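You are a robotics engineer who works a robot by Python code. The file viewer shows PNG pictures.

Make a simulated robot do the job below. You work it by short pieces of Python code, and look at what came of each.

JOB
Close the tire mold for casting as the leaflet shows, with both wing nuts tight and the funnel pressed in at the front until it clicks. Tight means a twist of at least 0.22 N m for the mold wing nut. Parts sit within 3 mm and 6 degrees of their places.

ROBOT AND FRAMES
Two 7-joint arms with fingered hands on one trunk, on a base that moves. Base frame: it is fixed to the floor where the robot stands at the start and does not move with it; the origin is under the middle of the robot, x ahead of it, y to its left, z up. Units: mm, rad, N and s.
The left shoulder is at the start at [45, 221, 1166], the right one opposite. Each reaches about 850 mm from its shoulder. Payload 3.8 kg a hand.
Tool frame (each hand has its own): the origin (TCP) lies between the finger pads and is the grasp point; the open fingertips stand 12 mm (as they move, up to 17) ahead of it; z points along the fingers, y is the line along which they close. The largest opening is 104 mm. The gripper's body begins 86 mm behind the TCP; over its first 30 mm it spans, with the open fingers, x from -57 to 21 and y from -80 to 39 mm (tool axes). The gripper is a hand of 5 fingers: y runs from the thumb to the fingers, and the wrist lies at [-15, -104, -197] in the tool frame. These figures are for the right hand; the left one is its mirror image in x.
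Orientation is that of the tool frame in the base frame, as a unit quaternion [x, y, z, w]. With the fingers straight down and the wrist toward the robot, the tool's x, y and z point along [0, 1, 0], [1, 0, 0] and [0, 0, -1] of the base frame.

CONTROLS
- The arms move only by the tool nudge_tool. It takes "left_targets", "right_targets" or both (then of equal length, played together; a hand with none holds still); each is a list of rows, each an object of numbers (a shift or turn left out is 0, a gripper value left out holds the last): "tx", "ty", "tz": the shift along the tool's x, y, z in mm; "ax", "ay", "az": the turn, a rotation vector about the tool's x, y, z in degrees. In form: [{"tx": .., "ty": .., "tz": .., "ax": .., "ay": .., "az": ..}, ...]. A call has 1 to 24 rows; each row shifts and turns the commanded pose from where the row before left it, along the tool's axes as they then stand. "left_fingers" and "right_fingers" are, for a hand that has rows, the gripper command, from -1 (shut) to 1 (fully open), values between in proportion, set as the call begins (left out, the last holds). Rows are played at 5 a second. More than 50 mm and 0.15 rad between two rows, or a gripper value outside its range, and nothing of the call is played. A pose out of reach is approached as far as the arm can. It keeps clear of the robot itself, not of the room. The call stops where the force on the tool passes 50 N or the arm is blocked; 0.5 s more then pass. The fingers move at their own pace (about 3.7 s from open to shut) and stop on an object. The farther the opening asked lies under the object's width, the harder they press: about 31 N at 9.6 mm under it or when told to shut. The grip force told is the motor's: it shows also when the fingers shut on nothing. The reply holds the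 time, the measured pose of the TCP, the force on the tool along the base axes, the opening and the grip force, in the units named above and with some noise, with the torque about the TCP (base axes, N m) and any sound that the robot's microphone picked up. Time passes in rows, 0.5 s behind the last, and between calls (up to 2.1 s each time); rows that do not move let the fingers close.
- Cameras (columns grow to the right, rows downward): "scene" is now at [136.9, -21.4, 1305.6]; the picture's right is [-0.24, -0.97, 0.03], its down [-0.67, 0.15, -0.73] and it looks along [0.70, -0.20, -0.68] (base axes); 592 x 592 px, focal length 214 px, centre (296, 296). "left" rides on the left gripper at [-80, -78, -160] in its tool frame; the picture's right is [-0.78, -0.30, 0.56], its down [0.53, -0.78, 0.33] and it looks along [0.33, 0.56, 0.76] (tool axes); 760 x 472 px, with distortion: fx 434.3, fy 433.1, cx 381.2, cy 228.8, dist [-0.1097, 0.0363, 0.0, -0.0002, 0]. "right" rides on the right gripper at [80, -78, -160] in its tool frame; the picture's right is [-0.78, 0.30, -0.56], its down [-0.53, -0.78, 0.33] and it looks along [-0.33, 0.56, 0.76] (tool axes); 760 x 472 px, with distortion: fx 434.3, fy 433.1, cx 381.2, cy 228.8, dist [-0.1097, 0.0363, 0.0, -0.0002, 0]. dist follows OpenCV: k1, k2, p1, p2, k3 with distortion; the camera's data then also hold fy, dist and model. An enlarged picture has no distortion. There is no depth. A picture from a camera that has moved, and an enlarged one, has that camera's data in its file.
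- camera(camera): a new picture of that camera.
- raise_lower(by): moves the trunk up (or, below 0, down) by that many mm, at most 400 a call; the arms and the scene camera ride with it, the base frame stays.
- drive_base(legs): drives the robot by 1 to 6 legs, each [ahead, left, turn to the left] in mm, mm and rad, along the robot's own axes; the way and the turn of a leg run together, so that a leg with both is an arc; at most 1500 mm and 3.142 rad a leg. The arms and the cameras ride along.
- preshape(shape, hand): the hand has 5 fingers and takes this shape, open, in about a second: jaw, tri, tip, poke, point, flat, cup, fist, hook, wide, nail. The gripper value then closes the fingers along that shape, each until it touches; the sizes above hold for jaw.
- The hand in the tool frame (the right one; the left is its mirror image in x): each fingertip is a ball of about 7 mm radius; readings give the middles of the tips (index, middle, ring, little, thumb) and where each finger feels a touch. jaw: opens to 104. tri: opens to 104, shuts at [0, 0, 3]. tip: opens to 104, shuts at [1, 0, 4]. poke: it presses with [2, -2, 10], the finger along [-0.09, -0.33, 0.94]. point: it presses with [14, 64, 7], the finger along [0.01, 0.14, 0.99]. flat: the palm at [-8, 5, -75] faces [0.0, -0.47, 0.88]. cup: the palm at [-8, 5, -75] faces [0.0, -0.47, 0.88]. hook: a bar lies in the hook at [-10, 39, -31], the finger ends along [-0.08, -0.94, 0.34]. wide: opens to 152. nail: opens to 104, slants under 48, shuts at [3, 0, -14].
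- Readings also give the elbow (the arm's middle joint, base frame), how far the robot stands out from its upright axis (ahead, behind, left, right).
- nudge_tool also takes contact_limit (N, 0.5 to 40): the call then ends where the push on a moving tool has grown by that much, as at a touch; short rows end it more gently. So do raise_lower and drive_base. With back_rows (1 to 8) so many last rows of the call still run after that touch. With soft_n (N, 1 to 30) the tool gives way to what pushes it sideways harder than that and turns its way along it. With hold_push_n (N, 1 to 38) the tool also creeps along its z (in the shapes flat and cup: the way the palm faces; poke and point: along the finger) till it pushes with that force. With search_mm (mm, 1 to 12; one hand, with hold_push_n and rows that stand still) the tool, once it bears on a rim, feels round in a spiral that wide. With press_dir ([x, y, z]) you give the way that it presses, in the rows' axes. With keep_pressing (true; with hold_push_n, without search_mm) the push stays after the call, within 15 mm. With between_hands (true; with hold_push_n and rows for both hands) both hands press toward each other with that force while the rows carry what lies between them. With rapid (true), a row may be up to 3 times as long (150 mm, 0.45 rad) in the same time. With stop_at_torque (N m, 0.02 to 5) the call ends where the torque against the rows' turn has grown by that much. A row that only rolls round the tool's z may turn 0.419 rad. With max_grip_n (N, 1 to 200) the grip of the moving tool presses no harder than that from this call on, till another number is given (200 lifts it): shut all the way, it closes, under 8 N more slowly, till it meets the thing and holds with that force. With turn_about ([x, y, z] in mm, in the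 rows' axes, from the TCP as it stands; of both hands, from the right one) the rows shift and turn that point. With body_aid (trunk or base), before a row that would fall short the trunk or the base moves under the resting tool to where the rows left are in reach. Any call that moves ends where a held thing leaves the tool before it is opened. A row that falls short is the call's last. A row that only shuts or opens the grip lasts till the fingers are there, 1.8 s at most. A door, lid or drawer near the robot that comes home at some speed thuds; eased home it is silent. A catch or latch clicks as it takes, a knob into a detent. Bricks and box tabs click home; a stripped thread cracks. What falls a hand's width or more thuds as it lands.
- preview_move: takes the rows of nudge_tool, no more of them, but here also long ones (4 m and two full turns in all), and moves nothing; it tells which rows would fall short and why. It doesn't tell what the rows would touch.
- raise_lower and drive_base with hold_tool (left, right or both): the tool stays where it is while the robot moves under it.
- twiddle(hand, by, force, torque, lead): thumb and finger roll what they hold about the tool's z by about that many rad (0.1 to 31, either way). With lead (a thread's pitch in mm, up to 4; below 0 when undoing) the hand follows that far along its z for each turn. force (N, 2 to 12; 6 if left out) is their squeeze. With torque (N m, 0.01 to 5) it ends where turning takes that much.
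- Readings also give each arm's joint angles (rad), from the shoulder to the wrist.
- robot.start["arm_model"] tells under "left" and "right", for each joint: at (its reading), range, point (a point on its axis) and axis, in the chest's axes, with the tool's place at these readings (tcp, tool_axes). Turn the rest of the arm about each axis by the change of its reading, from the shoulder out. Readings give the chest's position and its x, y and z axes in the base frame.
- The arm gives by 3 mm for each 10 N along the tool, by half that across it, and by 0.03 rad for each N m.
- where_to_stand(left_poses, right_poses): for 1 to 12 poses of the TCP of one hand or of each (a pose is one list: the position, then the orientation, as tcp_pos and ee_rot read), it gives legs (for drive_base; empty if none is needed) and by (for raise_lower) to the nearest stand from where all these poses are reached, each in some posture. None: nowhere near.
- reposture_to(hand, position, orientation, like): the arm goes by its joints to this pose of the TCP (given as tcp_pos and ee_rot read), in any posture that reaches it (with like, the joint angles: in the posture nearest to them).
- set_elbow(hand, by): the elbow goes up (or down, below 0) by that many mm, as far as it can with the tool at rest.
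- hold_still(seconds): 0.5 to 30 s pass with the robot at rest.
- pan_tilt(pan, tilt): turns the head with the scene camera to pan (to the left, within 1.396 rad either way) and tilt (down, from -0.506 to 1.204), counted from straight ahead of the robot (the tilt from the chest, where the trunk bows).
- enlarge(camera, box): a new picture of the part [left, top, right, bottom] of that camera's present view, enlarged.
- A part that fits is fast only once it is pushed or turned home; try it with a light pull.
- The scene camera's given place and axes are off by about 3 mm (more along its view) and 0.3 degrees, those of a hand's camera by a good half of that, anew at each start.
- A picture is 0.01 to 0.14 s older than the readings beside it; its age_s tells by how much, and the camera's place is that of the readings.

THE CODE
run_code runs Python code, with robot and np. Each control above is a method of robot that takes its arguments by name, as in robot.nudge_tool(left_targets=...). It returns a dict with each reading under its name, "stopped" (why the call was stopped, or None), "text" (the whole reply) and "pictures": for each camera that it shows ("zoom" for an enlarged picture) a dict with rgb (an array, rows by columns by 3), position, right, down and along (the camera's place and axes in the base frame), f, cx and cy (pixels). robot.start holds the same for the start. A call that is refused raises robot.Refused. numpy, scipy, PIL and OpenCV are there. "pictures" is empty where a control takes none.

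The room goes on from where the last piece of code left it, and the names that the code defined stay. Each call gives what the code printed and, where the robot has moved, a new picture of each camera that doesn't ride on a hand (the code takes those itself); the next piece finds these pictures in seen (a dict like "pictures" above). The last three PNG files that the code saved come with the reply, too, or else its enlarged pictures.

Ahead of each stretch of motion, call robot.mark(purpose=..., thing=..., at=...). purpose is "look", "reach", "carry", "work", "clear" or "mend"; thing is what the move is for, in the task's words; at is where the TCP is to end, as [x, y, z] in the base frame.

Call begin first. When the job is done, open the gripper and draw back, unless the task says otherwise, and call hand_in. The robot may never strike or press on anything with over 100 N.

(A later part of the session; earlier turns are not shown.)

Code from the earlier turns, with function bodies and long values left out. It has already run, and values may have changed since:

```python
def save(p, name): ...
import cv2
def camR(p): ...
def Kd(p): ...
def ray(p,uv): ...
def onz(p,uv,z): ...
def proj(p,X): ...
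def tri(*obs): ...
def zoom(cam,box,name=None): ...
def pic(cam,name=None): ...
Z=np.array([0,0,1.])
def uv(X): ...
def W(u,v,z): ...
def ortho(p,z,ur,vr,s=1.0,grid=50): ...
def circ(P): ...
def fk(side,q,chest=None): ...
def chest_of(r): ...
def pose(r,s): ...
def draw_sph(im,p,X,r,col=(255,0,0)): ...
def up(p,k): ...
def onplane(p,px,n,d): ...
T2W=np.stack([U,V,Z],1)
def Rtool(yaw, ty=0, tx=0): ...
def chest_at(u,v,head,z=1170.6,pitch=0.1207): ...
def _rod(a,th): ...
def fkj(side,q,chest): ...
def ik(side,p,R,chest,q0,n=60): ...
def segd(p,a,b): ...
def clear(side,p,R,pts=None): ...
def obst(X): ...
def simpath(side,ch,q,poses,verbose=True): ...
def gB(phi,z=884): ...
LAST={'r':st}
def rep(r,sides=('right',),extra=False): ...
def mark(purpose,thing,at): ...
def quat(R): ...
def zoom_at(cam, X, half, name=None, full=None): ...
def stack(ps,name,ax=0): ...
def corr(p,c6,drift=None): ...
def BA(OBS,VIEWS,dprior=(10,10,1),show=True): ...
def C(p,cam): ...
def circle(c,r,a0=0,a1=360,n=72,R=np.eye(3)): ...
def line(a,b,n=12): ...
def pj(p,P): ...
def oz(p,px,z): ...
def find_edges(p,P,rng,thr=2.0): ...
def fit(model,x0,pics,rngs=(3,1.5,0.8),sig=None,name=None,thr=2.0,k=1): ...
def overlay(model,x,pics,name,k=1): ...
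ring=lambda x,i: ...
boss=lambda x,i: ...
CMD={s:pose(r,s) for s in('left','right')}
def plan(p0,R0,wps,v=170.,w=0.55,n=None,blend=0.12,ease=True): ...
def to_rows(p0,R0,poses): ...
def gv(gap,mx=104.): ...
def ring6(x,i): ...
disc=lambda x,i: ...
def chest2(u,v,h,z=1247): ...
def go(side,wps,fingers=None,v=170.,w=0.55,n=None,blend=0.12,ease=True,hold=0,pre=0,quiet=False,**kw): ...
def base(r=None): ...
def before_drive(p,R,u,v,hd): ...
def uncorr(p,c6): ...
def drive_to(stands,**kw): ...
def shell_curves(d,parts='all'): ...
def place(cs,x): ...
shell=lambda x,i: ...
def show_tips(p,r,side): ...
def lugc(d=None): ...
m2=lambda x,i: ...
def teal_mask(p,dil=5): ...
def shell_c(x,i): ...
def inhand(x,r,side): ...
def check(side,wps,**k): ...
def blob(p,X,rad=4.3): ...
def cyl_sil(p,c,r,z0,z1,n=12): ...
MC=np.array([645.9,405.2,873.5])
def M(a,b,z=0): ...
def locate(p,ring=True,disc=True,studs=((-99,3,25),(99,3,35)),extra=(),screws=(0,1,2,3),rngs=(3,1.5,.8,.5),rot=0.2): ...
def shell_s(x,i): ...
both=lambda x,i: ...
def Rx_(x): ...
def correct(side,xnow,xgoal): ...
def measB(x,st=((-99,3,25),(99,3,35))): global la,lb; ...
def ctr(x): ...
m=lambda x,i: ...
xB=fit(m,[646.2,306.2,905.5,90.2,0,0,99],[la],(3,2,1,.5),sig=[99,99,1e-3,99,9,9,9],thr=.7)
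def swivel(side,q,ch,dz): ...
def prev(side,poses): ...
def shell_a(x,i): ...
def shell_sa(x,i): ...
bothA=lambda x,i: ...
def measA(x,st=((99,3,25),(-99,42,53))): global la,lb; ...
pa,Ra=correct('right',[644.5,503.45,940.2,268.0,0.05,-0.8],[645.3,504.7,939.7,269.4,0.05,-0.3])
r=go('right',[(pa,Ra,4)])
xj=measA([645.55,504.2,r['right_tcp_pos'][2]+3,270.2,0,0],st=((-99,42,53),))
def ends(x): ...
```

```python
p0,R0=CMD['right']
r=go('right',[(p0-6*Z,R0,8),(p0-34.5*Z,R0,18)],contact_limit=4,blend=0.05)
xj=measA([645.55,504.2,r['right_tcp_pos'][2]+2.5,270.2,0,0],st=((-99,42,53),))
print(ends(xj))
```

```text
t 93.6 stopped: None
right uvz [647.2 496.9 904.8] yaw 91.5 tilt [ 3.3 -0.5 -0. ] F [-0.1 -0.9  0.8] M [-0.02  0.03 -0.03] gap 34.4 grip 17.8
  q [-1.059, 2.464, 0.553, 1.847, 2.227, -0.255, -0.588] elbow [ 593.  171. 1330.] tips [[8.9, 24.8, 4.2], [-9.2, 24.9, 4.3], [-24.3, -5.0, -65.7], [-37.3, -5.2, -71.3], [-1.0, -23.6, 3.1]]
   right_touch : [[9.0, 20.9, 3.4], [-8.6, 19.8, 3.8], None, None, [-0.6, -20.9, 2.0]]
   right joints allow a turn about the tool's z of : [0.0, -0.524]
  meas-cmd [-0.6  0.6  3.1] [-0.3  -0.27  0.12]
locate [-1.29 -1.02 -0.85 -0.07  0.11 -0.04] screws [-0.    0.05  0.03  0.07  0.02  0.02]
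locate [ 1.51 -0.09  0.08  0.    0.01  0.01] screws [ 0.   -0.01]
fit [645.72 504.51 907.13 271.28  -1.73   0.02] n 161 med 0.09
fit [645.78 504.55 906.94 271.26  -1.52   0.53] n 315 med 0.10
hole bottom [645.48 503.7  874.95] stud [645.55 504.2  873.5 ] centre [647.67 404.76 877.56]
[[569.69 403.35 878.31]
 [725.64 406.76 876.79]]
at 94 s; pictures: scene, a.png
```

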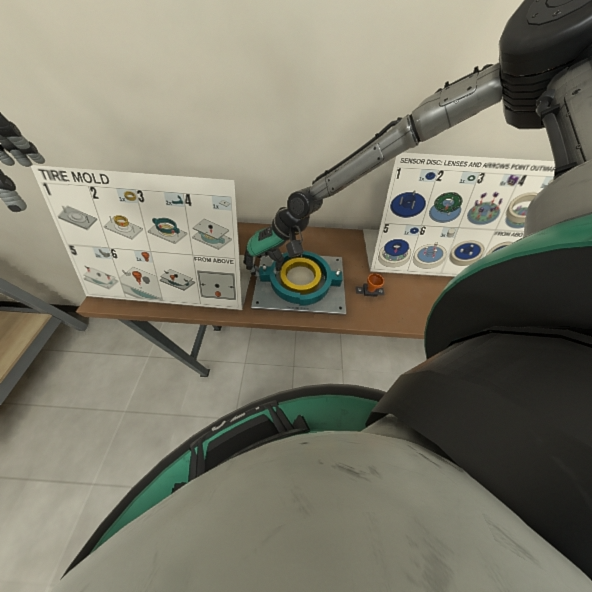

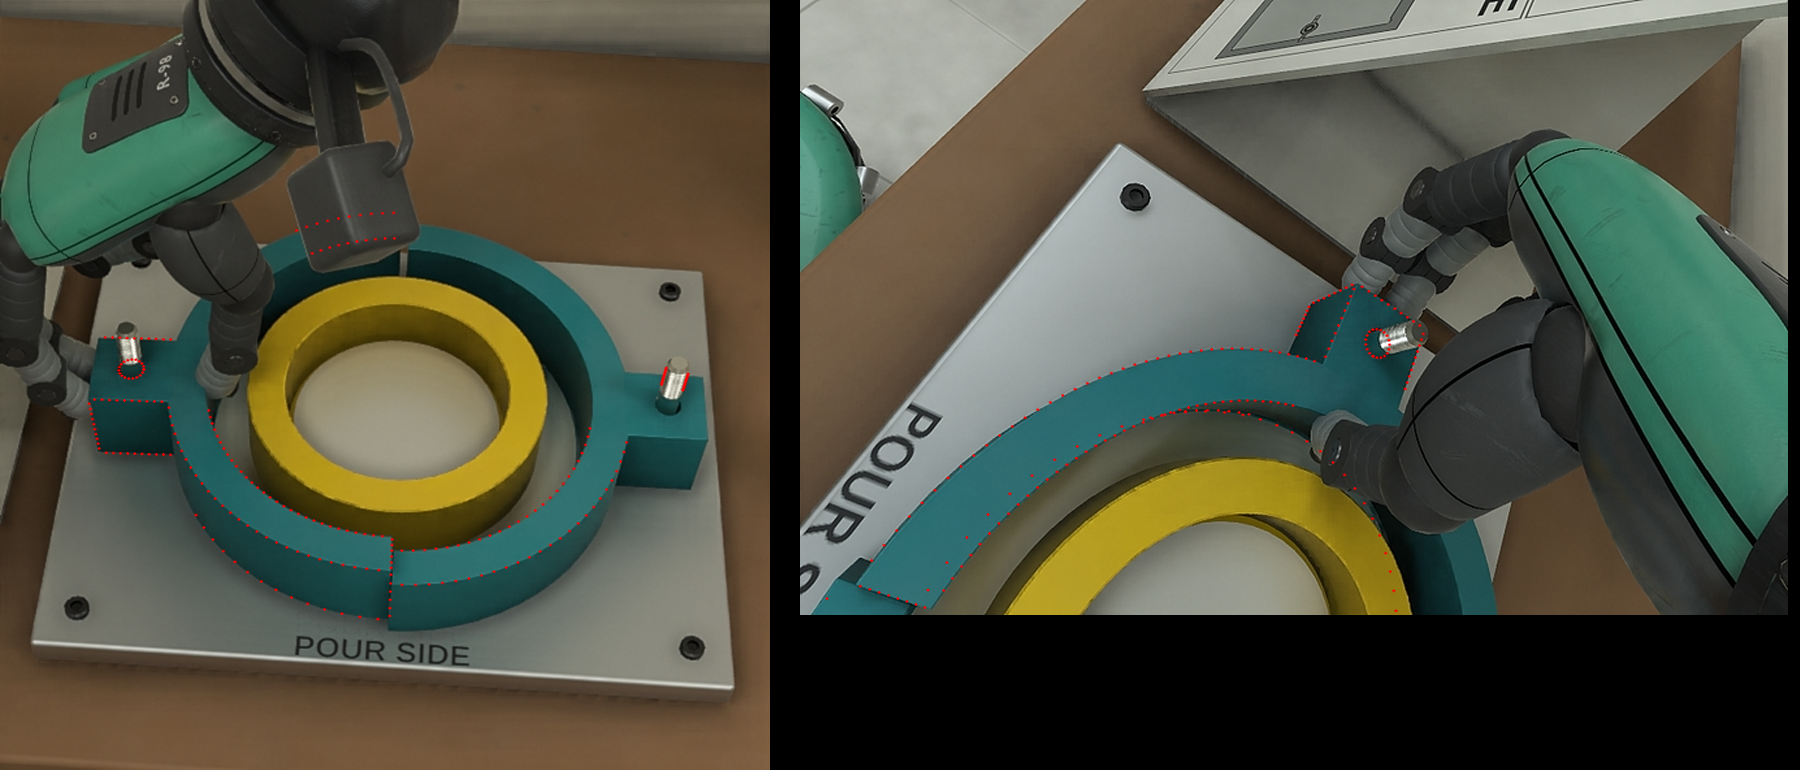

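```python
pa,Ra=correct('right',[645.7,504.5,907,271.3,0,0],[645.5,504.7,907,269.7,0.3,-0.2])
r=go('right',[(pa,Ra)],n=2)
xj=measA([645.55,504.2,906,270.2,0,0],st=((99,42,53),(-99,42,53),))
print(ends(xj))
```

```text
t 94.2 stopped: None
right uvz [645.7 497.4 903.5] yaw 90.3 tilt [ 2.8 -0.5 -0. ] F [-0.1 -1.6  0.6] M [ 0.03 -0.03  0.02] gap 33.9 grip 18.1
  q [-1.045, 2.477, 0.529, 1.861, 2.225, -0.22, -0.559] elbow [ 591.  173. 1331.] tips [[8.1, 25.1, 4.3], [-9.2, 24.9, 4.3], [-24.3, -5.0, -65.7], [-37.3, -5.2, -71.3], [-1.0, -23.6, 3.1]]
   right_touch : [[7.9, 21.6, 4.2], [-9.2, 19.9, 3.5], None, None, [-1.0, -21.1, 1.8]]
   right joints allow a turn about the tool's z of : [0.0, -0.175]
  meas-cmd [-1.8  0.8  1.9] [-0.15 -0.04  0.44]
locate [-1.45 -1.12 -1.11 -0.08  0.13 -0.05] screws [0.01 0.04 0.07 0.04 0.04 0.03]
locate [-0.19 -1.24  0.39  0.01 -0.   -0.03] screws [0. 0.]
fit [644.9  504.68 906.12 270.02  -0.23  -0.64] n 163 med 0.08
fit [645.03 504.79 905.74 269.99  -0.38  -0.24] n 317 med 0.09
hole bottom [645.17 504.58 873.74] stud [645.55 504.2  873.5 ] centre [645.15 405.58 874.4 ]
[[567.15 405.89 874.08]
 [723.15 405.87 874.72]]
at 94 s; pictures: scene, a.png
```

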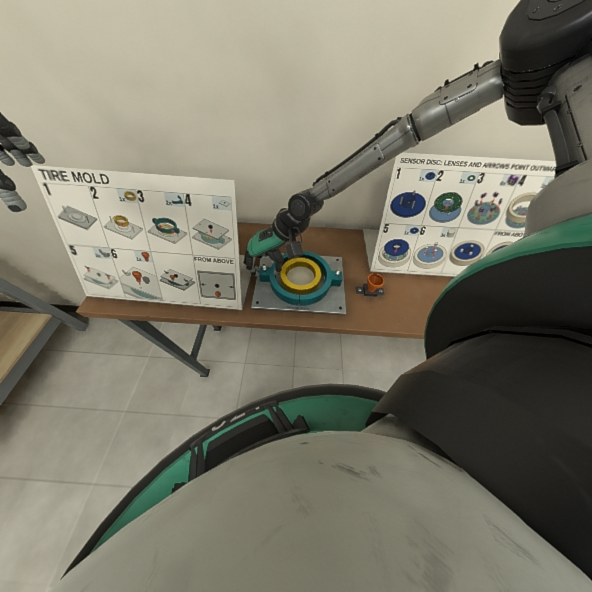

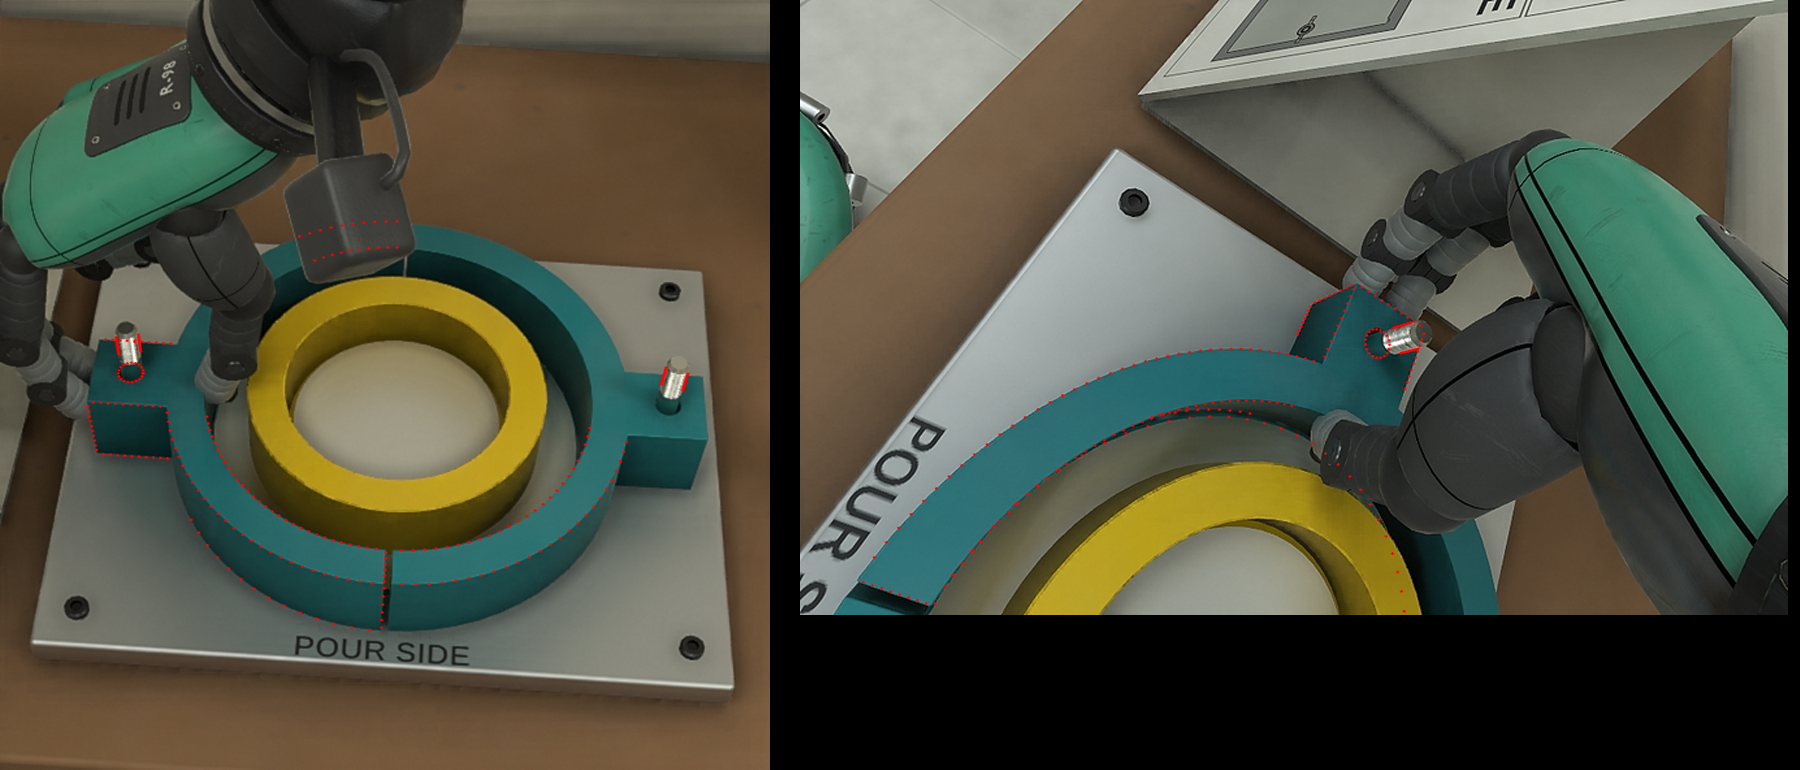

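```python
p0,R0=CMD['right']
STL=(250,-190,-5)
pp,Rpp=before_drive(W(612,-400,1030),Rtool(0),*STL);print(uv(pp))
wps=[(p0+W(0,0,3),R0,8),(p0+W(0,-2,45),R0,70),(W(635,450,990),Rtool(75)),(pp,Rpp)]
ok=check('right',wps)
if ok:
    mark('work','second shell half',p0+W(0,-2,0))
    r=go('right',[(p0+W(0.5,-2,0),R0)],n=1,quiet=True)
    mark('clear','second shell half',pp)
    r=go('right',wps,fingers=gv(46),ease=False)
a=C(zoom_at('scene',W(645,405,900),130),'scene');b=pic('right');stack([a,b],'a.png',1)
```

```text
[ 602.31  420.89 1030.  ]
rows 15 max step 23.6 mm 0.109 rad ik 0.008 [-0.47  2.19  0.42  2.49  1.01 -0.86  1.53] [(('k1', 'leaf1'), 13), (('f1', 'leaf1'), 20), (('palm', 'leaf1'), 20)]
every row is in reach
t 98.5 stopped: None
right uvz [ 601.   420.1 1030.6] yaw 34.3 tilt [-0.1 -0.2  0. ] F [0.8 0.2 0.2] M [-0.02  0.03  0.02] gap 45.6 grip 0.0
  q [-0.475, 2.175, 0.424, 2.508, 0.99, -0.878, 1.529] elbow [ 521.   61. 1384.] tips [[8.4, 31.0, 4.5], [-8.0, 30.6, 4.5], [-24.4, -6.7, -55.2], [-35.8, -7.8, -60.9], [-0.1, -31.0, 3.3]]
   right joints allow a turn about the tool's z of : [1.745, -0.524]
  meas-cmd [-1.3 -0.8  0.6] [-0.08 -0.21  0.3 ]
at 99 s; pictures: scene, a.png
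```

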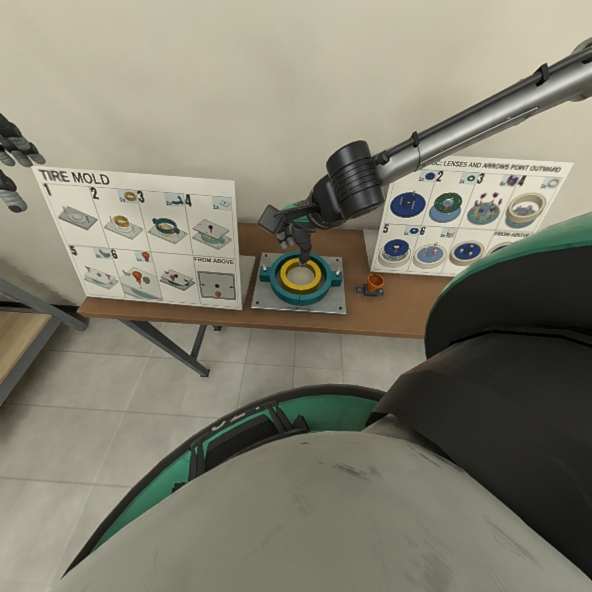

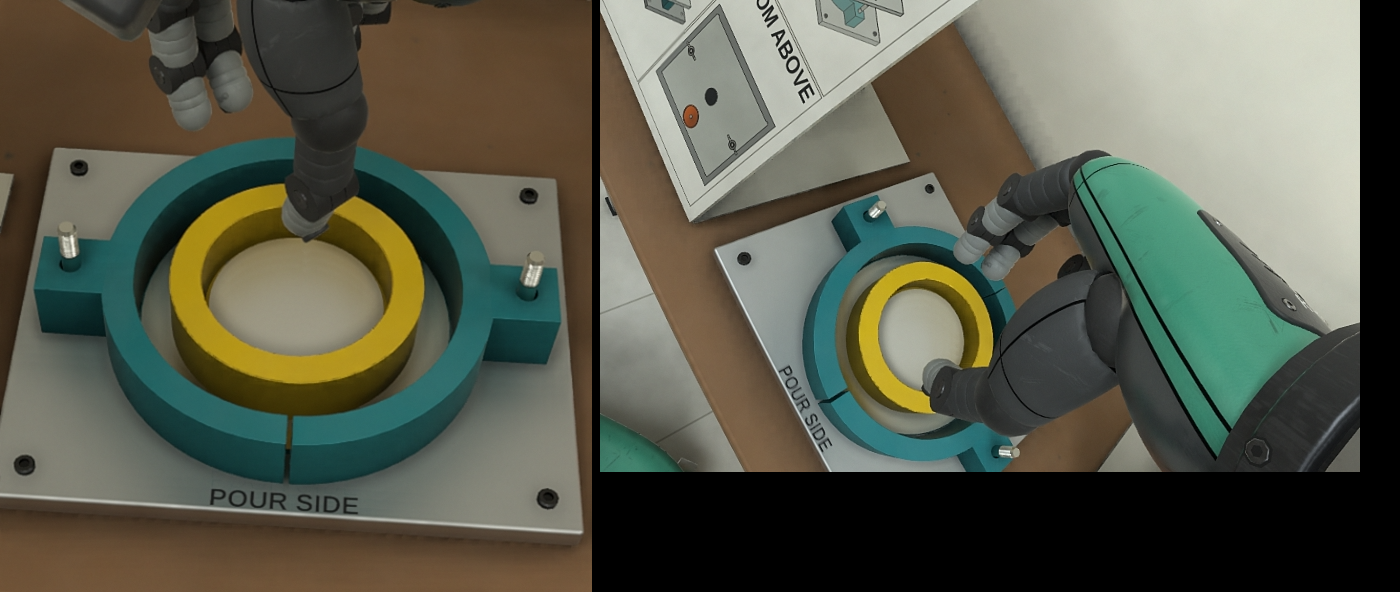

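```python
zb=C(zoom('right',[30,160,532,472]),'right')
la=locate(a,studs=((99,42,53),(-99,42,53)),disc=False,ring=False);lb=locate(zb,studs=((99,42,53),(-99,42,53)),disc=False,ring=False)
for x0 in ([645.5,504.2,905.5,270,0,0],[646,306,905.5,90.2,0,0]):
    x=fit(shell,x0,[la,lb],(3,2,1,.5),sig=[99,99,99,99,9,9],thr=.7);print('centre off',ctr(x)-MC)
x=fit(ring6,[*M(0,0,32),0,0],[la,lb],(3,2,1,.5));print(x[:3]-M(0,0,32))
f1=C(zoom_at('scene',W(632,205,890),55),'scene');lf=zoom('right',[0,0,300,186])
stack([f1,lf],'a.png',1)
```

```text
locate [-1.12 -0.43 -0.88 -0.02  0.1  -0.02] screws [-0.05 -0.03  0.01 -0.02  0.01 -0.01  0.02  0.03]
locate [ 0.95  0.63  0.21  0.13 -0.15 -0.04] screws [-0.06 -0.02 -0.02 -0.03]
fit [645.9  504.82 904.87 270.04  -0.01  -0.04] n 350 med 0.01
centre off [ 0.08  0.62 -0.61]
fit [646.41 305.42 905.14  90.64   0.41   0.1 ] n 326 med 0.11
centre off [-0.66 -0.56  0.35]
fit [645.67 405.94 905.86   0.06  -1.41] n 274 med 0.17
[-0.23  0.74  0.36]
at 99 s; pictures: a.png
```

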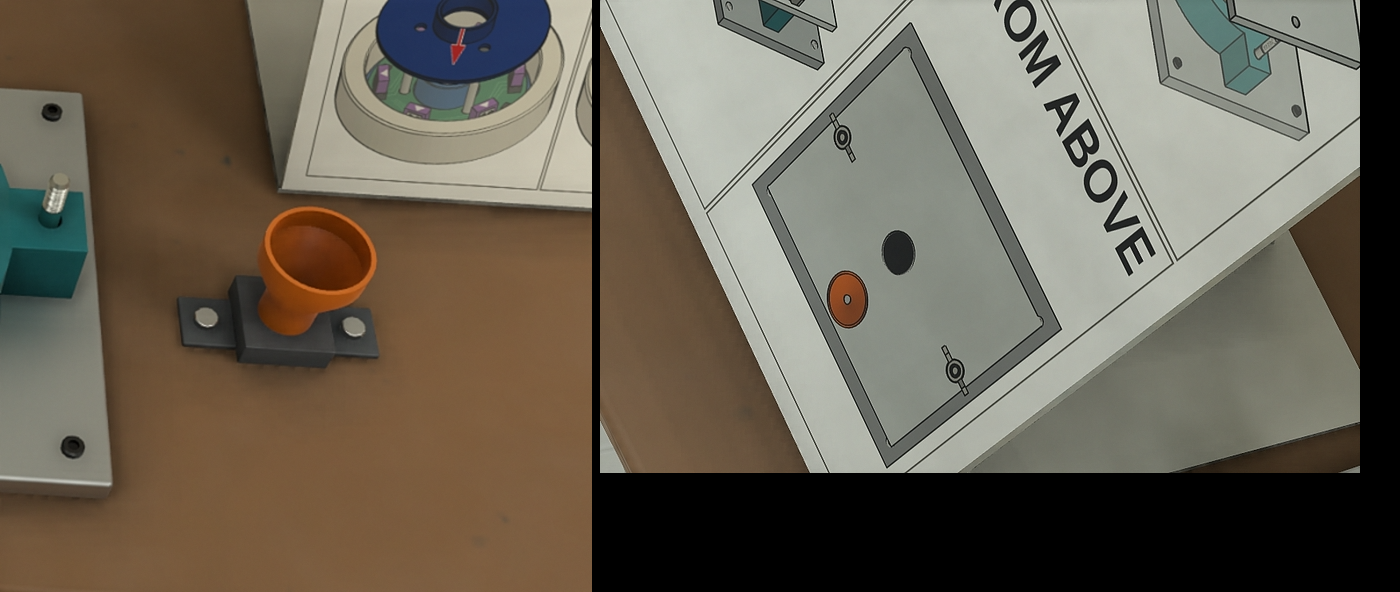

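```python
def ymask(p,d=4):
    h=cv2.cvtColor(p['rgb'],cv2.COLOR_RGB2HSV);dark=((h[...,1]<60)&(h[...,2]<110)).astype(np.uint8)
    m=((h[...,0]>18)&(h[...,0]<34)&(h[...,1]>150)).astype(np.uint8)
    return (cv2.dilate(m,np.ones((2*d+1,2*d+1)))>0)&(cv2.dilate(cv2.morphologyEx(dark,cv2.MORPH_OPEN,np.ones((5,5))),np.ones((9,9)))==0)
for p in(la,lb):
    q=dict(p);q['mask']=ymask(p);x=fit(ring6,[*M(0,0.7,31.6),0,0],[q],(1.2,.7,.5))
qa=dict(la);qa['mask']=ymask(la);qb=dict(lb);qb['mask']=ymask(lb)
x=fit(ring6,[*M(0,0.7,31.6),0,0],[qa,qb],(1.2,.7,.5),name='a.png',k=1.4)
```

```text
fit [640.95 405.77 911.41   0.09   0.2 ] n 114 med 0.10
fit [644.1  406.33 909.61  -0.51   0.34] n 102 med 0.10
fit [645.82 405.95 905.63   0.01  -1.42] n 220 med 0.16
at 99 s; pictures: a.png
```

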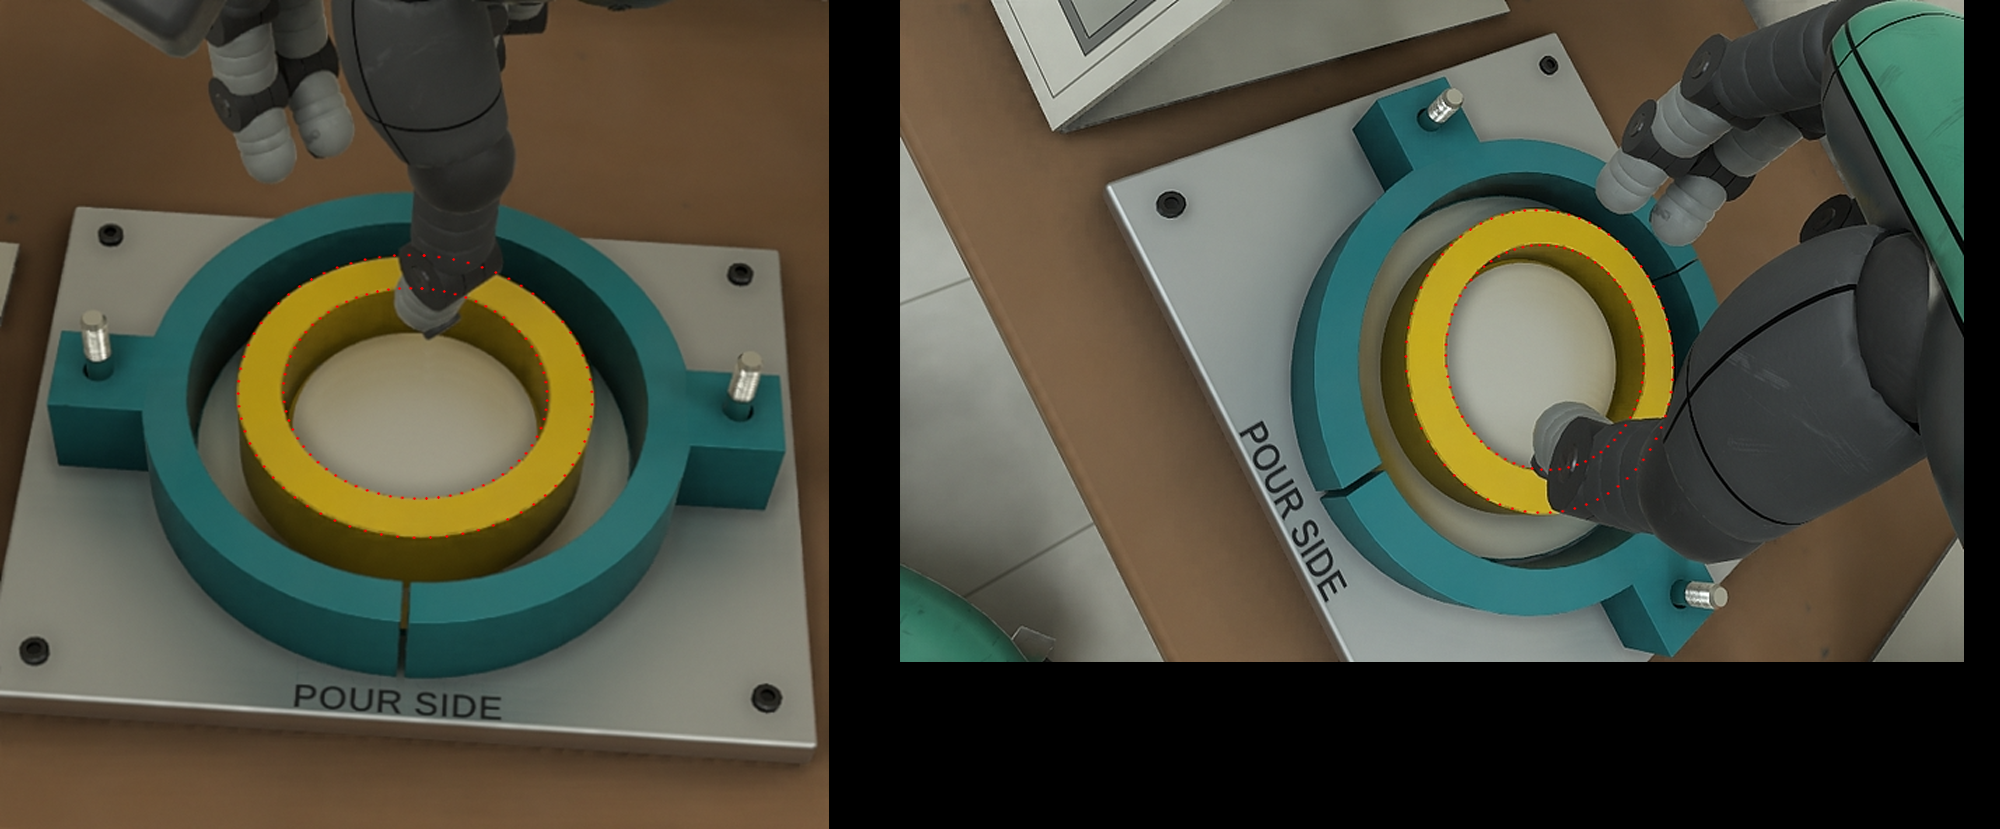

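```python
mark('reach','lid',W(800,-365,890))
r=drive_to([(205,100,12),STL])
for s in CMD:CMD[s]=pose(r,s)
S3=pic('scene');L3=pic('left');R3=pic('right');stack([L3,R3],'a.png',1)
LS=C(zoom_at('scene',W(760,-380,870),150),'scene');save(up(LS,1.5),'b.png')
```

```text
legs [[ -83.8  -282.3    -0.3 ]
 [  27.31 -293.28   -0.3 ]]
t 103.0 stopped: None
left uvz [ 753.2  -67.4 1200.5] yaw -4.8 tilt [-0.1 -0.1  0. ] F [-0.5  0.5 -0.3] M [-0.06  0.   -0.01] gap 103.6 grip 0.0
  q [1.168, 0.565, -0.532, 1.963, 0.787, -2.009, 0.724] elbow [ 545.  151. 1158.] tips [[-6.0, 58.8, 2.9], [11.0, 59.2, 3.5], [27.6, 59.6, 0.2], [43.1, 56.9, -19.3], [0.8, -58.8, 1.8]]
right uvz [ 612.3 -396.5 1030.8] yaw 0.5 tilt [-0.1 -0.5  0. ] F [0.4 0.8 0.5] M [0.05 0.02 0.  ] gap 45.6 grip 0.0
  q [-0.475, 2.178, 0.426, 2.506, 0.991, -0.88, 1.527] elbow [ 347. -654. 1384.] tips [[8.4, 31.0, 4.5], [-8.0, 30.6, 4.5], [-24.4, -6.7, -55.2], [-35.8, -7.8, -60.9], [-0.1, -31.0, 3.3]]
base [191.4, -245.6, -0.35] chest [ 235.52 -186.6  1248.4 ] [[0.9391, -0.3399, -0.0512], [0.3402, 0.9403, -0.0024], [0.049, -0.0152, 0.9987]] [-319.0, 137.0]
base uv [ 248.44 -187.69    0.  ] -5.053522829578813
at 103 s; pictures: scene, a.png, b.png
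```

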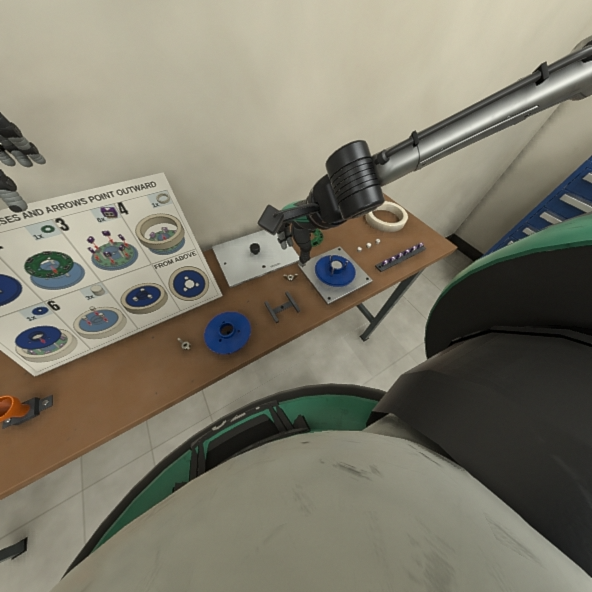

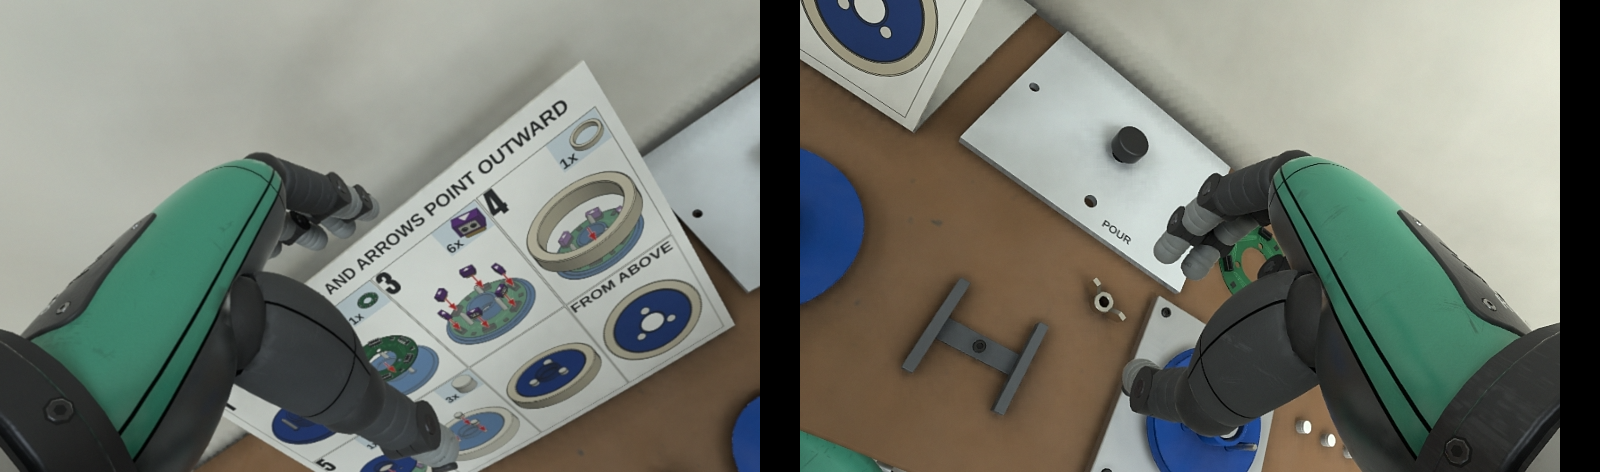

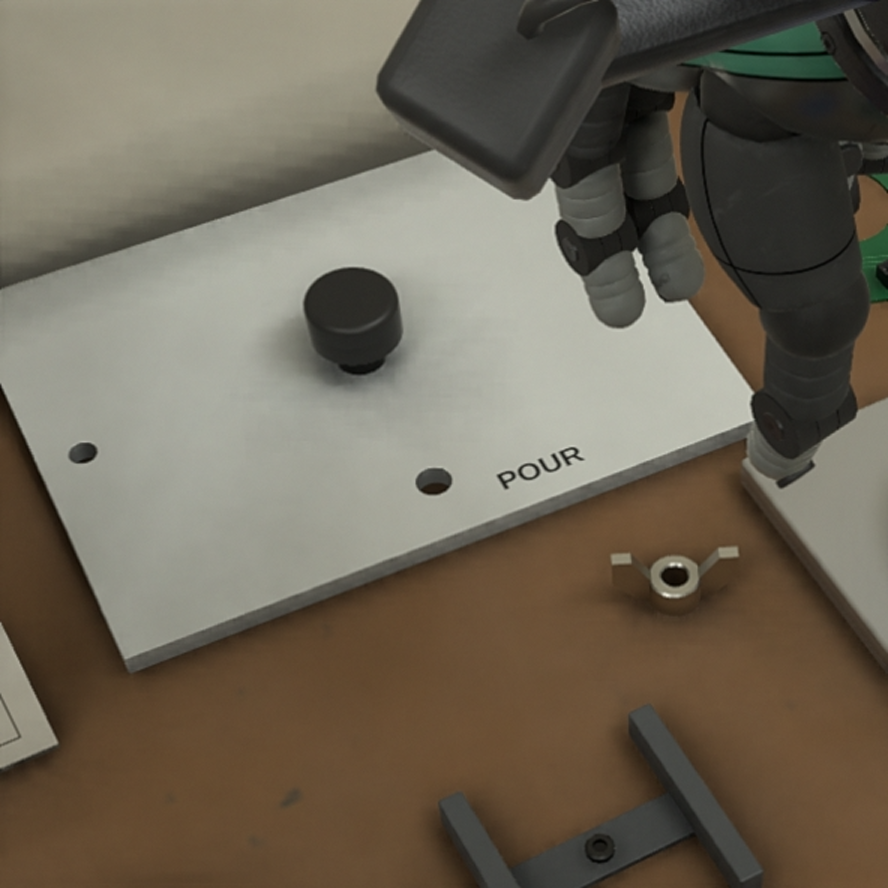

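```python
LR=C(zoom('right',[80,20,540,306]),'right');KR=C(zoom('right',[265,105,395,186]),'right');NR=C(zoom('right',[245,262,365,337]),'right')
NS=C(zoom_at('scene',W(660,-425,870),40),'scene');N1c=C(zoom_at('scene',W(611,-100,870),40),'scene')
LL=C(zoom('left',[500,50,760,335]),'left')
stack([LR,KR],'a.png');stack([NR,NS],'b.png');stack([LL,N1c],'c.png')
```

```text
at 103 s; pictures: a.png, b.png, c.png
```

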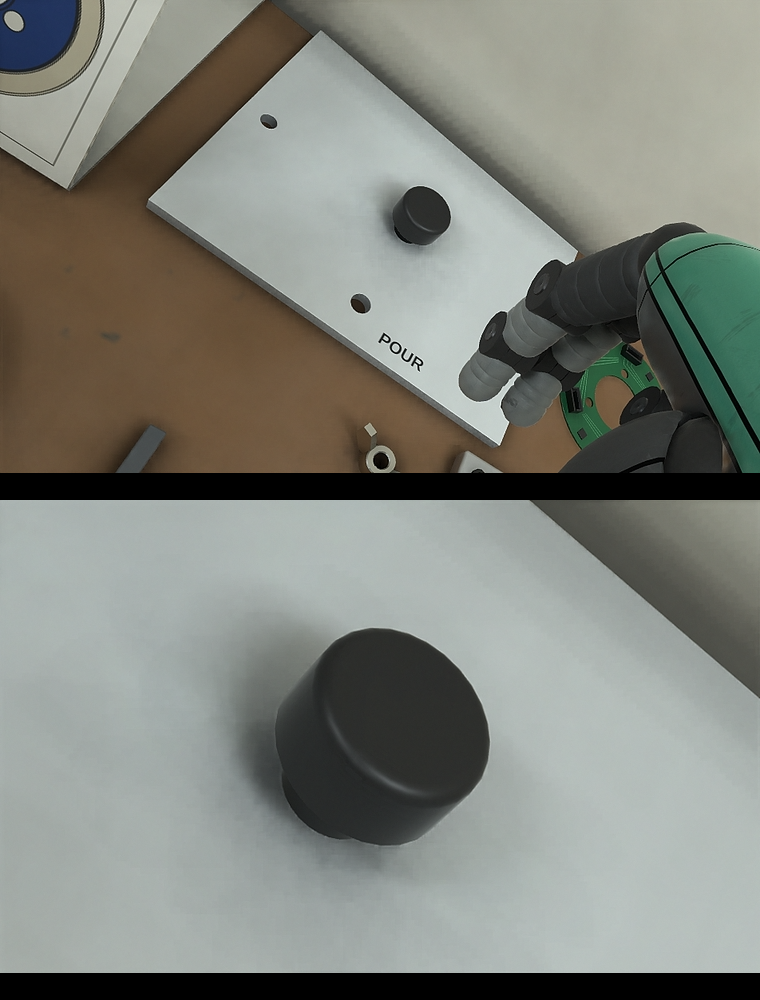

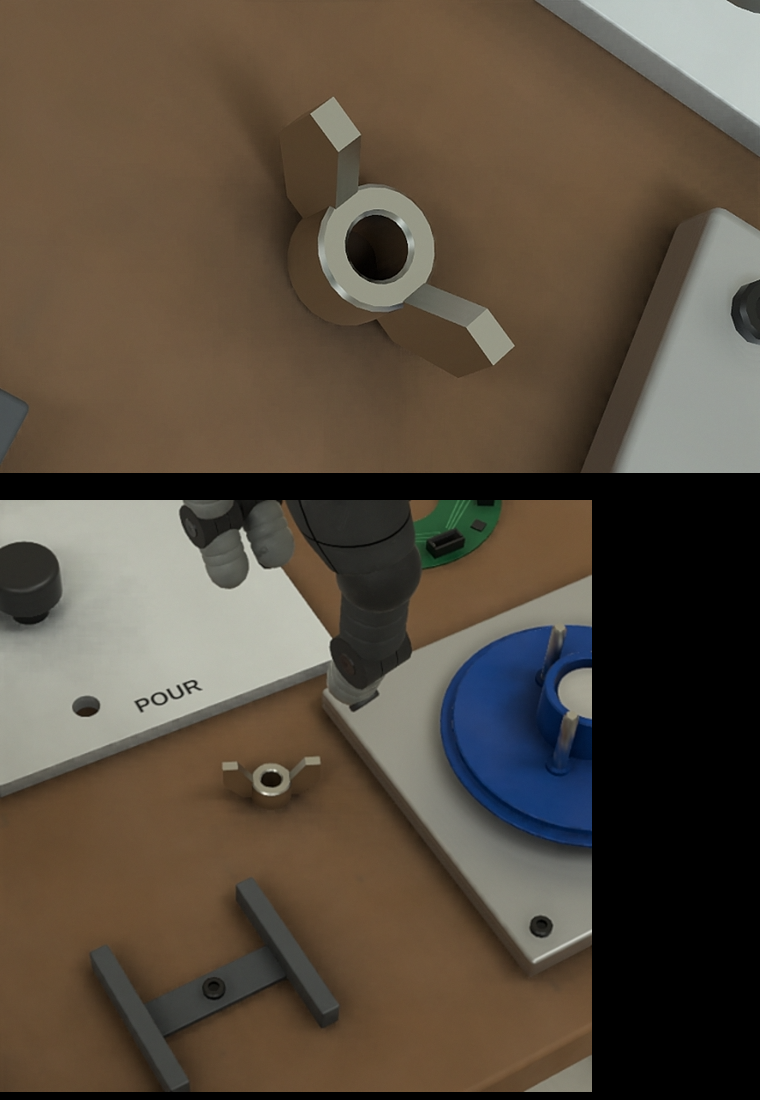

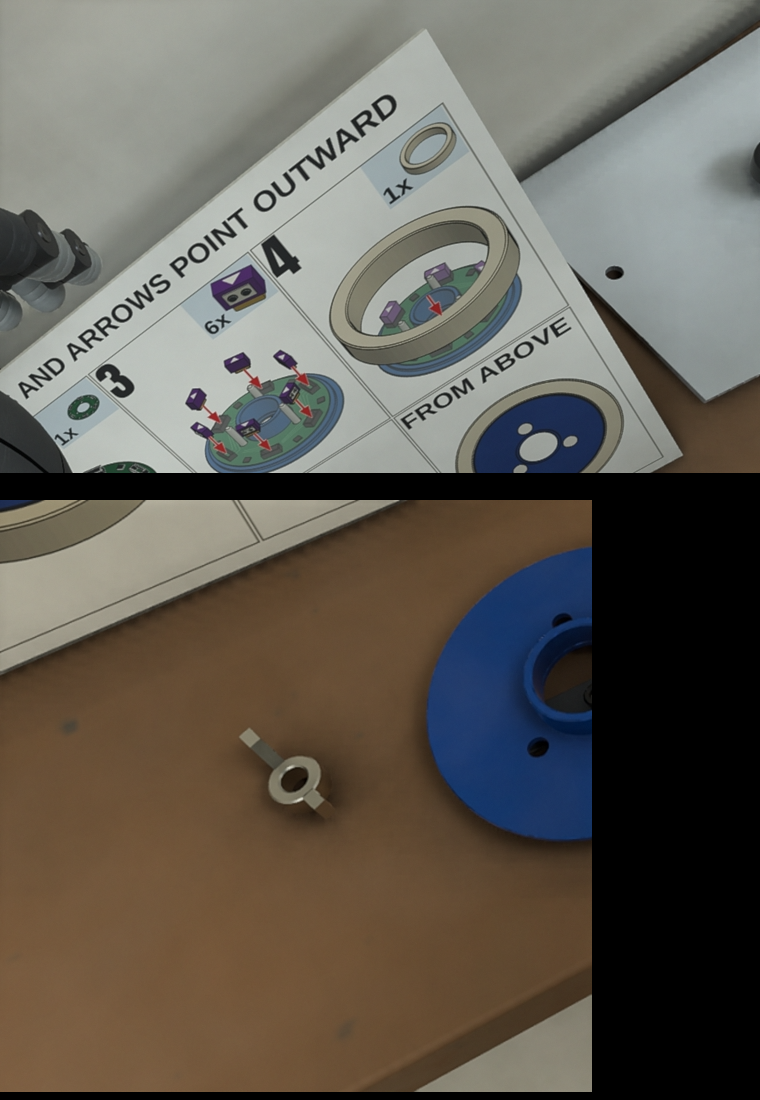

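```python
def T3(*o):
    X,e=tri(*o);return uv(X),e
print('hole L',T3((LS,(83/1.5,452.5/1.5)),(LR,(268.5,121)),(LL,(614.5,273))))
print('pour',T3((LS,(433.5/1.5,481/1.5)),(LR,(360.5,303))))
print('FL',T3((LS,(126/1.5,658/1.5)),(LR,(149,199)),(LL,(704,400))))
print('nut',T3((NS,(271.5,278.5)),(NR,(379,246))),T3((NS,(230,266)),(NR,(335.5,124))),T3((NS,(312,261)),(NR,(490,336))))
for z in(867.5,):
    print([oz(LR,q,z) for q in((149,199),(322,30),(499,444),(578,253),(268.5,121),(360.5,303))])
def lid_curves(d):
    a,b,rh,px,rp=d
    return [line([-a,-b,0],[-a,b,0],30),line([-a,b,0],[a,b,0],24),line([a,-b,0],[a,b,0],30),line([-a,-b,0],[a,-b,0],24),circle([0,99,0],rh,n=24),circle([0,-99,0],rh,n=24),circle([-px,0,0],rp,n=24)]
m=lambda x,i:place([c for k,c in enumerate(lid_curves(x[6:])) if k not in(3,5)],x[:6])
c=(oz(LR,(149,199),867.5)+oz(LR,(578,253),867.5))/2;print(c)
for p in(LR,LS):
    xl=fit(m,[*c,-1,0,0,85,115,4.6,63,6],[p],(5,3,2,1,.5),sig=[99,99,1e-3,99,1e-3,1e-3]+[9]*5,thr=1)
def knob(x,i,p=None):
    p=p or KP[i];o=uv(p['position']);az=np.degrees(np.arctan2(x[1]-o[1],x[0]-o[0]))
    return [circle([x[0],x[1],x[2]-1],x[3]-.3,az-80,az+80,30),circle([x[0],x[1],x[4]+1],x[3]-.3,az+100,az+140,10),circle([x[0],x[1],x[4]+1],x[3]-.3,az+220,az+260,10),circle([x[0],x[1],867.5],x[5],az+130,az+230,16)]+cyl_sil(p,x,x[3],x[4]+2,x[2]-2)
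KP=[KR,LS]
xk=fit(knob,[c[0],c[1],899,14,881,7],KP[:1],(5,3,2,1,.5),name='a.png')
for z in(872,):
    print('nut',oz(NR,(379,246),z),oz(NS,(271.5,278.5),z),[oz(NR,q,z+9.3) for q in((333,97),(311,113),(338,152),(361,134),(487,308),(514,346),(493,365),(466,327))])
print('plate2',oz(NR,(718,208),873.5),oz(NR,(612,473),873.5))
```

```text
hole L (array([ 805.94, -271.27,  871.88]), [0.75, 0.56, 0.23])
pour (array([ 742.47, -367.85,  867.55]), [0.34, 0.34])
FL (array([ 721.66, -253.3 ,  870.08]), [0.31, 0.36, 0.17])
nut (array([ 666.58, -417.18,  871.27]), [0.31, 0.31]) (array([ 673.98, -401.81,  880.82]), [0.38, 0.38]) (array([ 659.49, -432.48,  881.57]), [0.52, 0.52])
[array([ 723.34, -253.11,  867.5 ]), array([ 897.47, -260.59,  867.5 ]), array([ 714.5 , -481.28,  867.5 ]), array([ 886.56, -489.44,  867.5 ]), array([ 809.59, -271.25,  867.5 ]), array([ 742.27, -368.13,  867.5 ])]
[ 804.95 -371.28  867.5 ]
fit [ 805.36 -370.77  867.5    -2.26    0.      0.     87.1   114.31    4.68   63.34    5.93] n 132 med 0.01
fit [ 806.1  -369.96  867.5    -2.22    0.      0.     87.46  114.36    4.56   63.62    5.89] n 124 med 0.02
fit [ 805.71 -370.89  895.04   16.    877.87    9.05] n 90 med 0.03
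nut [ 666.23 -417.26  872.  ] [ 666.12 -416.58  872.  ] [array([ 676.69, -400.16,  881.3 ]), array([ 673.22, -398.49,  881.3 ]), array([ 670.55, -403.98,  881.3 ]), array([ 674.32, -405.69,  881.3 ]), array([ 662.65, -431.2 ,  881.3 ]), array([ 660.04, -436.75,  881.3 ]), array([ 656.38, -435.09,  881.3 ]), array([ 658.97, -429.59,  881.3 ])]
plate2 [ 696.5  -460.38  873.5 ] [ 654.74 -459.95  873.5 ]
at 103 s; pictures: a.png
```

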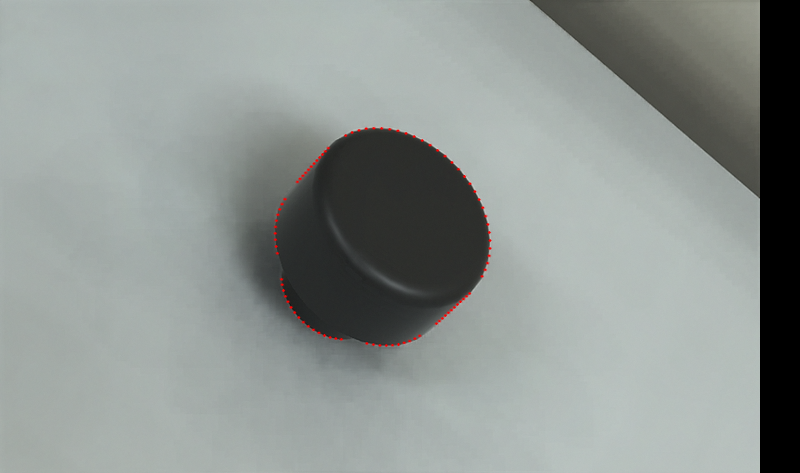

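```python
r=LAST['r'];ch=chest_of(r);qc=np.array(r['right_joint angles'])
def Wd(yaw): return np.array([np.cos(np.radians(yaw)),np.sin(np.radians(yaw)),0])
n2=np.array([666.4,-417.2,861.5]);nn=Wd(155)
for px in((280,131),(286,194),(459,377),(378,319),(404,303),(336,207)):
    X=uv(onplane(NR,px,T2W@nn,(n2+2*nn)@nn))-n2;print(round(X@Wd(65),1),round(X[2],1))
ST2=(225,265,15)
for dz in (0,-150,-230):
    print(dz);q=swivel('right',qc,ch,dz);print(q)
    q=simpath('right',ch,q,[('nut',W(666,-417,873),Rtool(-25)),('wait',W(540,-560,1020),Rtool(45))])
    simpath('right',chest2(*ST2),q,[('view',W(600,150,1050),Rtool(75)),('stud',W(646,306,941),Rtool(135)),('half',W(646,306,941),Rtool(60)),('end',W(646,306,941),Rtool(-20))])
```

```text
19.9 10.4
12.1 1.1
-20.3 11.0
-8.7 1.7
-8.1 10.6
7.5 10.7
0
[-0.47  2.18  0.43  2.51  0.99 -0.88  1.53]
   nut 0.000 [-1.13  2.52  0.54  2.12  0.66 -1.02  2.26] elbow [ 480. -587. 1317.] (149, 'cam', 'leaf2') [(149, 'cam', 'leaf2'), (182, 'th', 'leaf2'), (183, 'br', 'leaf2')]
   wait 0.001 [ 0.09  2.43 -0.67  2.25  0.16  0.5   1.36] elbow [ 253. -615. 1457.] (195, 'cam', 'leaf2') [(302, 'k4', 'wall'), (314, 'f4', 'wall'), (316, 'palm', 'wall')]
   view 0.001 [-0.05  2.55 -0.2   2.4   0.22  0.37  1.56] elbow [ 400.  -93. 1480.] (118, 'f4', 'leaf2') [(149, 'f4', 'leaf2'), (157, 'k4', 'leaf2'), (169, 'palm', 'leaf2')]
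   stud 0.079 [-1.13  2.55  0.78  1.71 -0.48  0.86  1.45] elbow [ 578.  -23. 1322.] (70, 'wrist', 'leaf2') [(70, 'wrist', 'leaf2'), (90, 'fl', 'leaf2'), (94, 'th', 'leaf2')]
   half 0.174 [-0.87  2.55  0.43  2.03 -0.95  0.05  2.98] elbow [ 552.  -37. 1376.] (75, 'wrist', 'leaf2') [(111, 'f4', 'leaf2'), (113, 'palm', 'leaf2'), (120, 'k4', 'leaf2')]
   end 0.452 [-1.13  2.55  0.93  2.21  1.04 -1.34  2.3 ] elbow [ 577.  -20. 1326.] (102, 'f4', 'leaf2') [(113, 'f1', 'leaf2'), (118, 'f4', 'leaf2'), (120, 'k4', 'leaf2')]
-150
[-1.13  1.88  1.1   2.49  0.95 -1.18  1.28]
   nut 0.000 [-1.13  2.52  0.54  2.12  0.66 -1.02  2.26] elbow [ 480. -587. 1317.] (149, 'cam', 'leaf2') [(149, 'cam', 'leaf2'), (182, 'th', 'leaf2'), (183, 'br', 'leaf2')]
   wait 0.001 [ 0.09  2.43 -0.67  2.25  0.16  0.5   1.36] elbow [ 253. -615. 1457.] (195, 'cam', 'leaf2') [(302, 'k4', 'wall'), (314, 'f4', 'wall'), (316, 'palm', 'wall')]
   view 0.001 [-0.05  2.55 -0.2   2.4   0.22  0.37  1.56] elbow [ 400.  -93. 1480.] (118, 'f4', 'leaf2') [(149, 'f4', 'leaf2'), (157, 'k4', 'leaf2'), (169, 'palm', 'leaf2')]
   stud 0.079 [-1.13  2.55  0.78  1.71 -0.48  0.86  1.45] elbow [ 578.  -23. 1322.] (70, 'wrist', 'leaf2') [(70, 'wrist', 'leaf2'), (90, 'fl', 'leaf2'), (94, 'th', 'leaf2')]
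   half 0.174 [-0.87  2.55  0.43  2.03 -0.95  0.05  2.98] elbow [ 552.  -37. 1376.] (75, 'wrist', 'leaf2') [(111, 'f4', 'leaf2'), (113, 'palm', 'leaf2'), (120, 'k4', 'leaf2')]
   end 0.452 [-1.13  2.55  0.93  2.21  1.04 -1.34  2.3 ] elbow [ 577.  -20. 1326.] (102, 'f4', 'leaf2') [(113, 'f1', 'leaf2'), (118, 'f4', 'leaf2'), (120, 'k4', 'leaf2')]
-230
[-1.13  1.88  1.1   2.49  0.95 -1.18  1.28]
   nut 0.000 [-1.13  2.52  0.54  2.12  0.66 -1.02  2.26] elbow [ 480. -587. 1317.] (149, 'cam', 'leaf2') [(149, 'cam', 'leaf2'), (182, 'th', 'leaf2'), (183, 'br', 'leaf2')]
   wait 0.001 [ 0.09  2.43 -0.67  2.25  0.16  0.5   1.36] elbow [ 253. -615. 1457.] (195, 'cam', 'leaf2') [(302, 'k4', 'wall'), (314, 'f4', 'wall'), (316, 'palm', 'wall')]
   view 0.001 [-0.05  2.55 -0.2   2.4   0.22  0.37  1.56] elbow [ 400.  -93. 1480.] (118, 'f4', 'leaf2') [(149, 'f4', 'leaf2'), (157, 'k4', 'leaf2'), (169, 'palm', 'leaf2')]
   stud 0.079 [-1.13  2.55  0.78  1.71 -0.48  0.86  1.45] elbow [ 578.  -23. 1322.] (70, 'wrist', 'leaf2') [(70, 'wrist', 'leaf2'), (90, 'fl', 'leaf2'), (94, 'th', 'leaf2')]
   half 0.174 [-0.87  2.55  0.43  2.03 -0.95  0.05  2.98] elbow [ 552.  -37. 1376.] (75, 'wrist', 'leaf2') [(111, 'f4', 'leaf2'), (113, 'palm', 'leaf2'), (120, 'k4', 'leaf2')]
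   end 0.452 [-1.13  2.55  0.93  2.21  1.04 -1.34  2.3 ] elbow [ 577.  -20. 1326.] (102, 'f4', 'leaf2') [(113, 'f1', 'leaf2'), (118, 'f4', 'leaf2'), (120, 'k4', 'leaf2')]
at 103 s; pictures: none, as the robot has not moved
```

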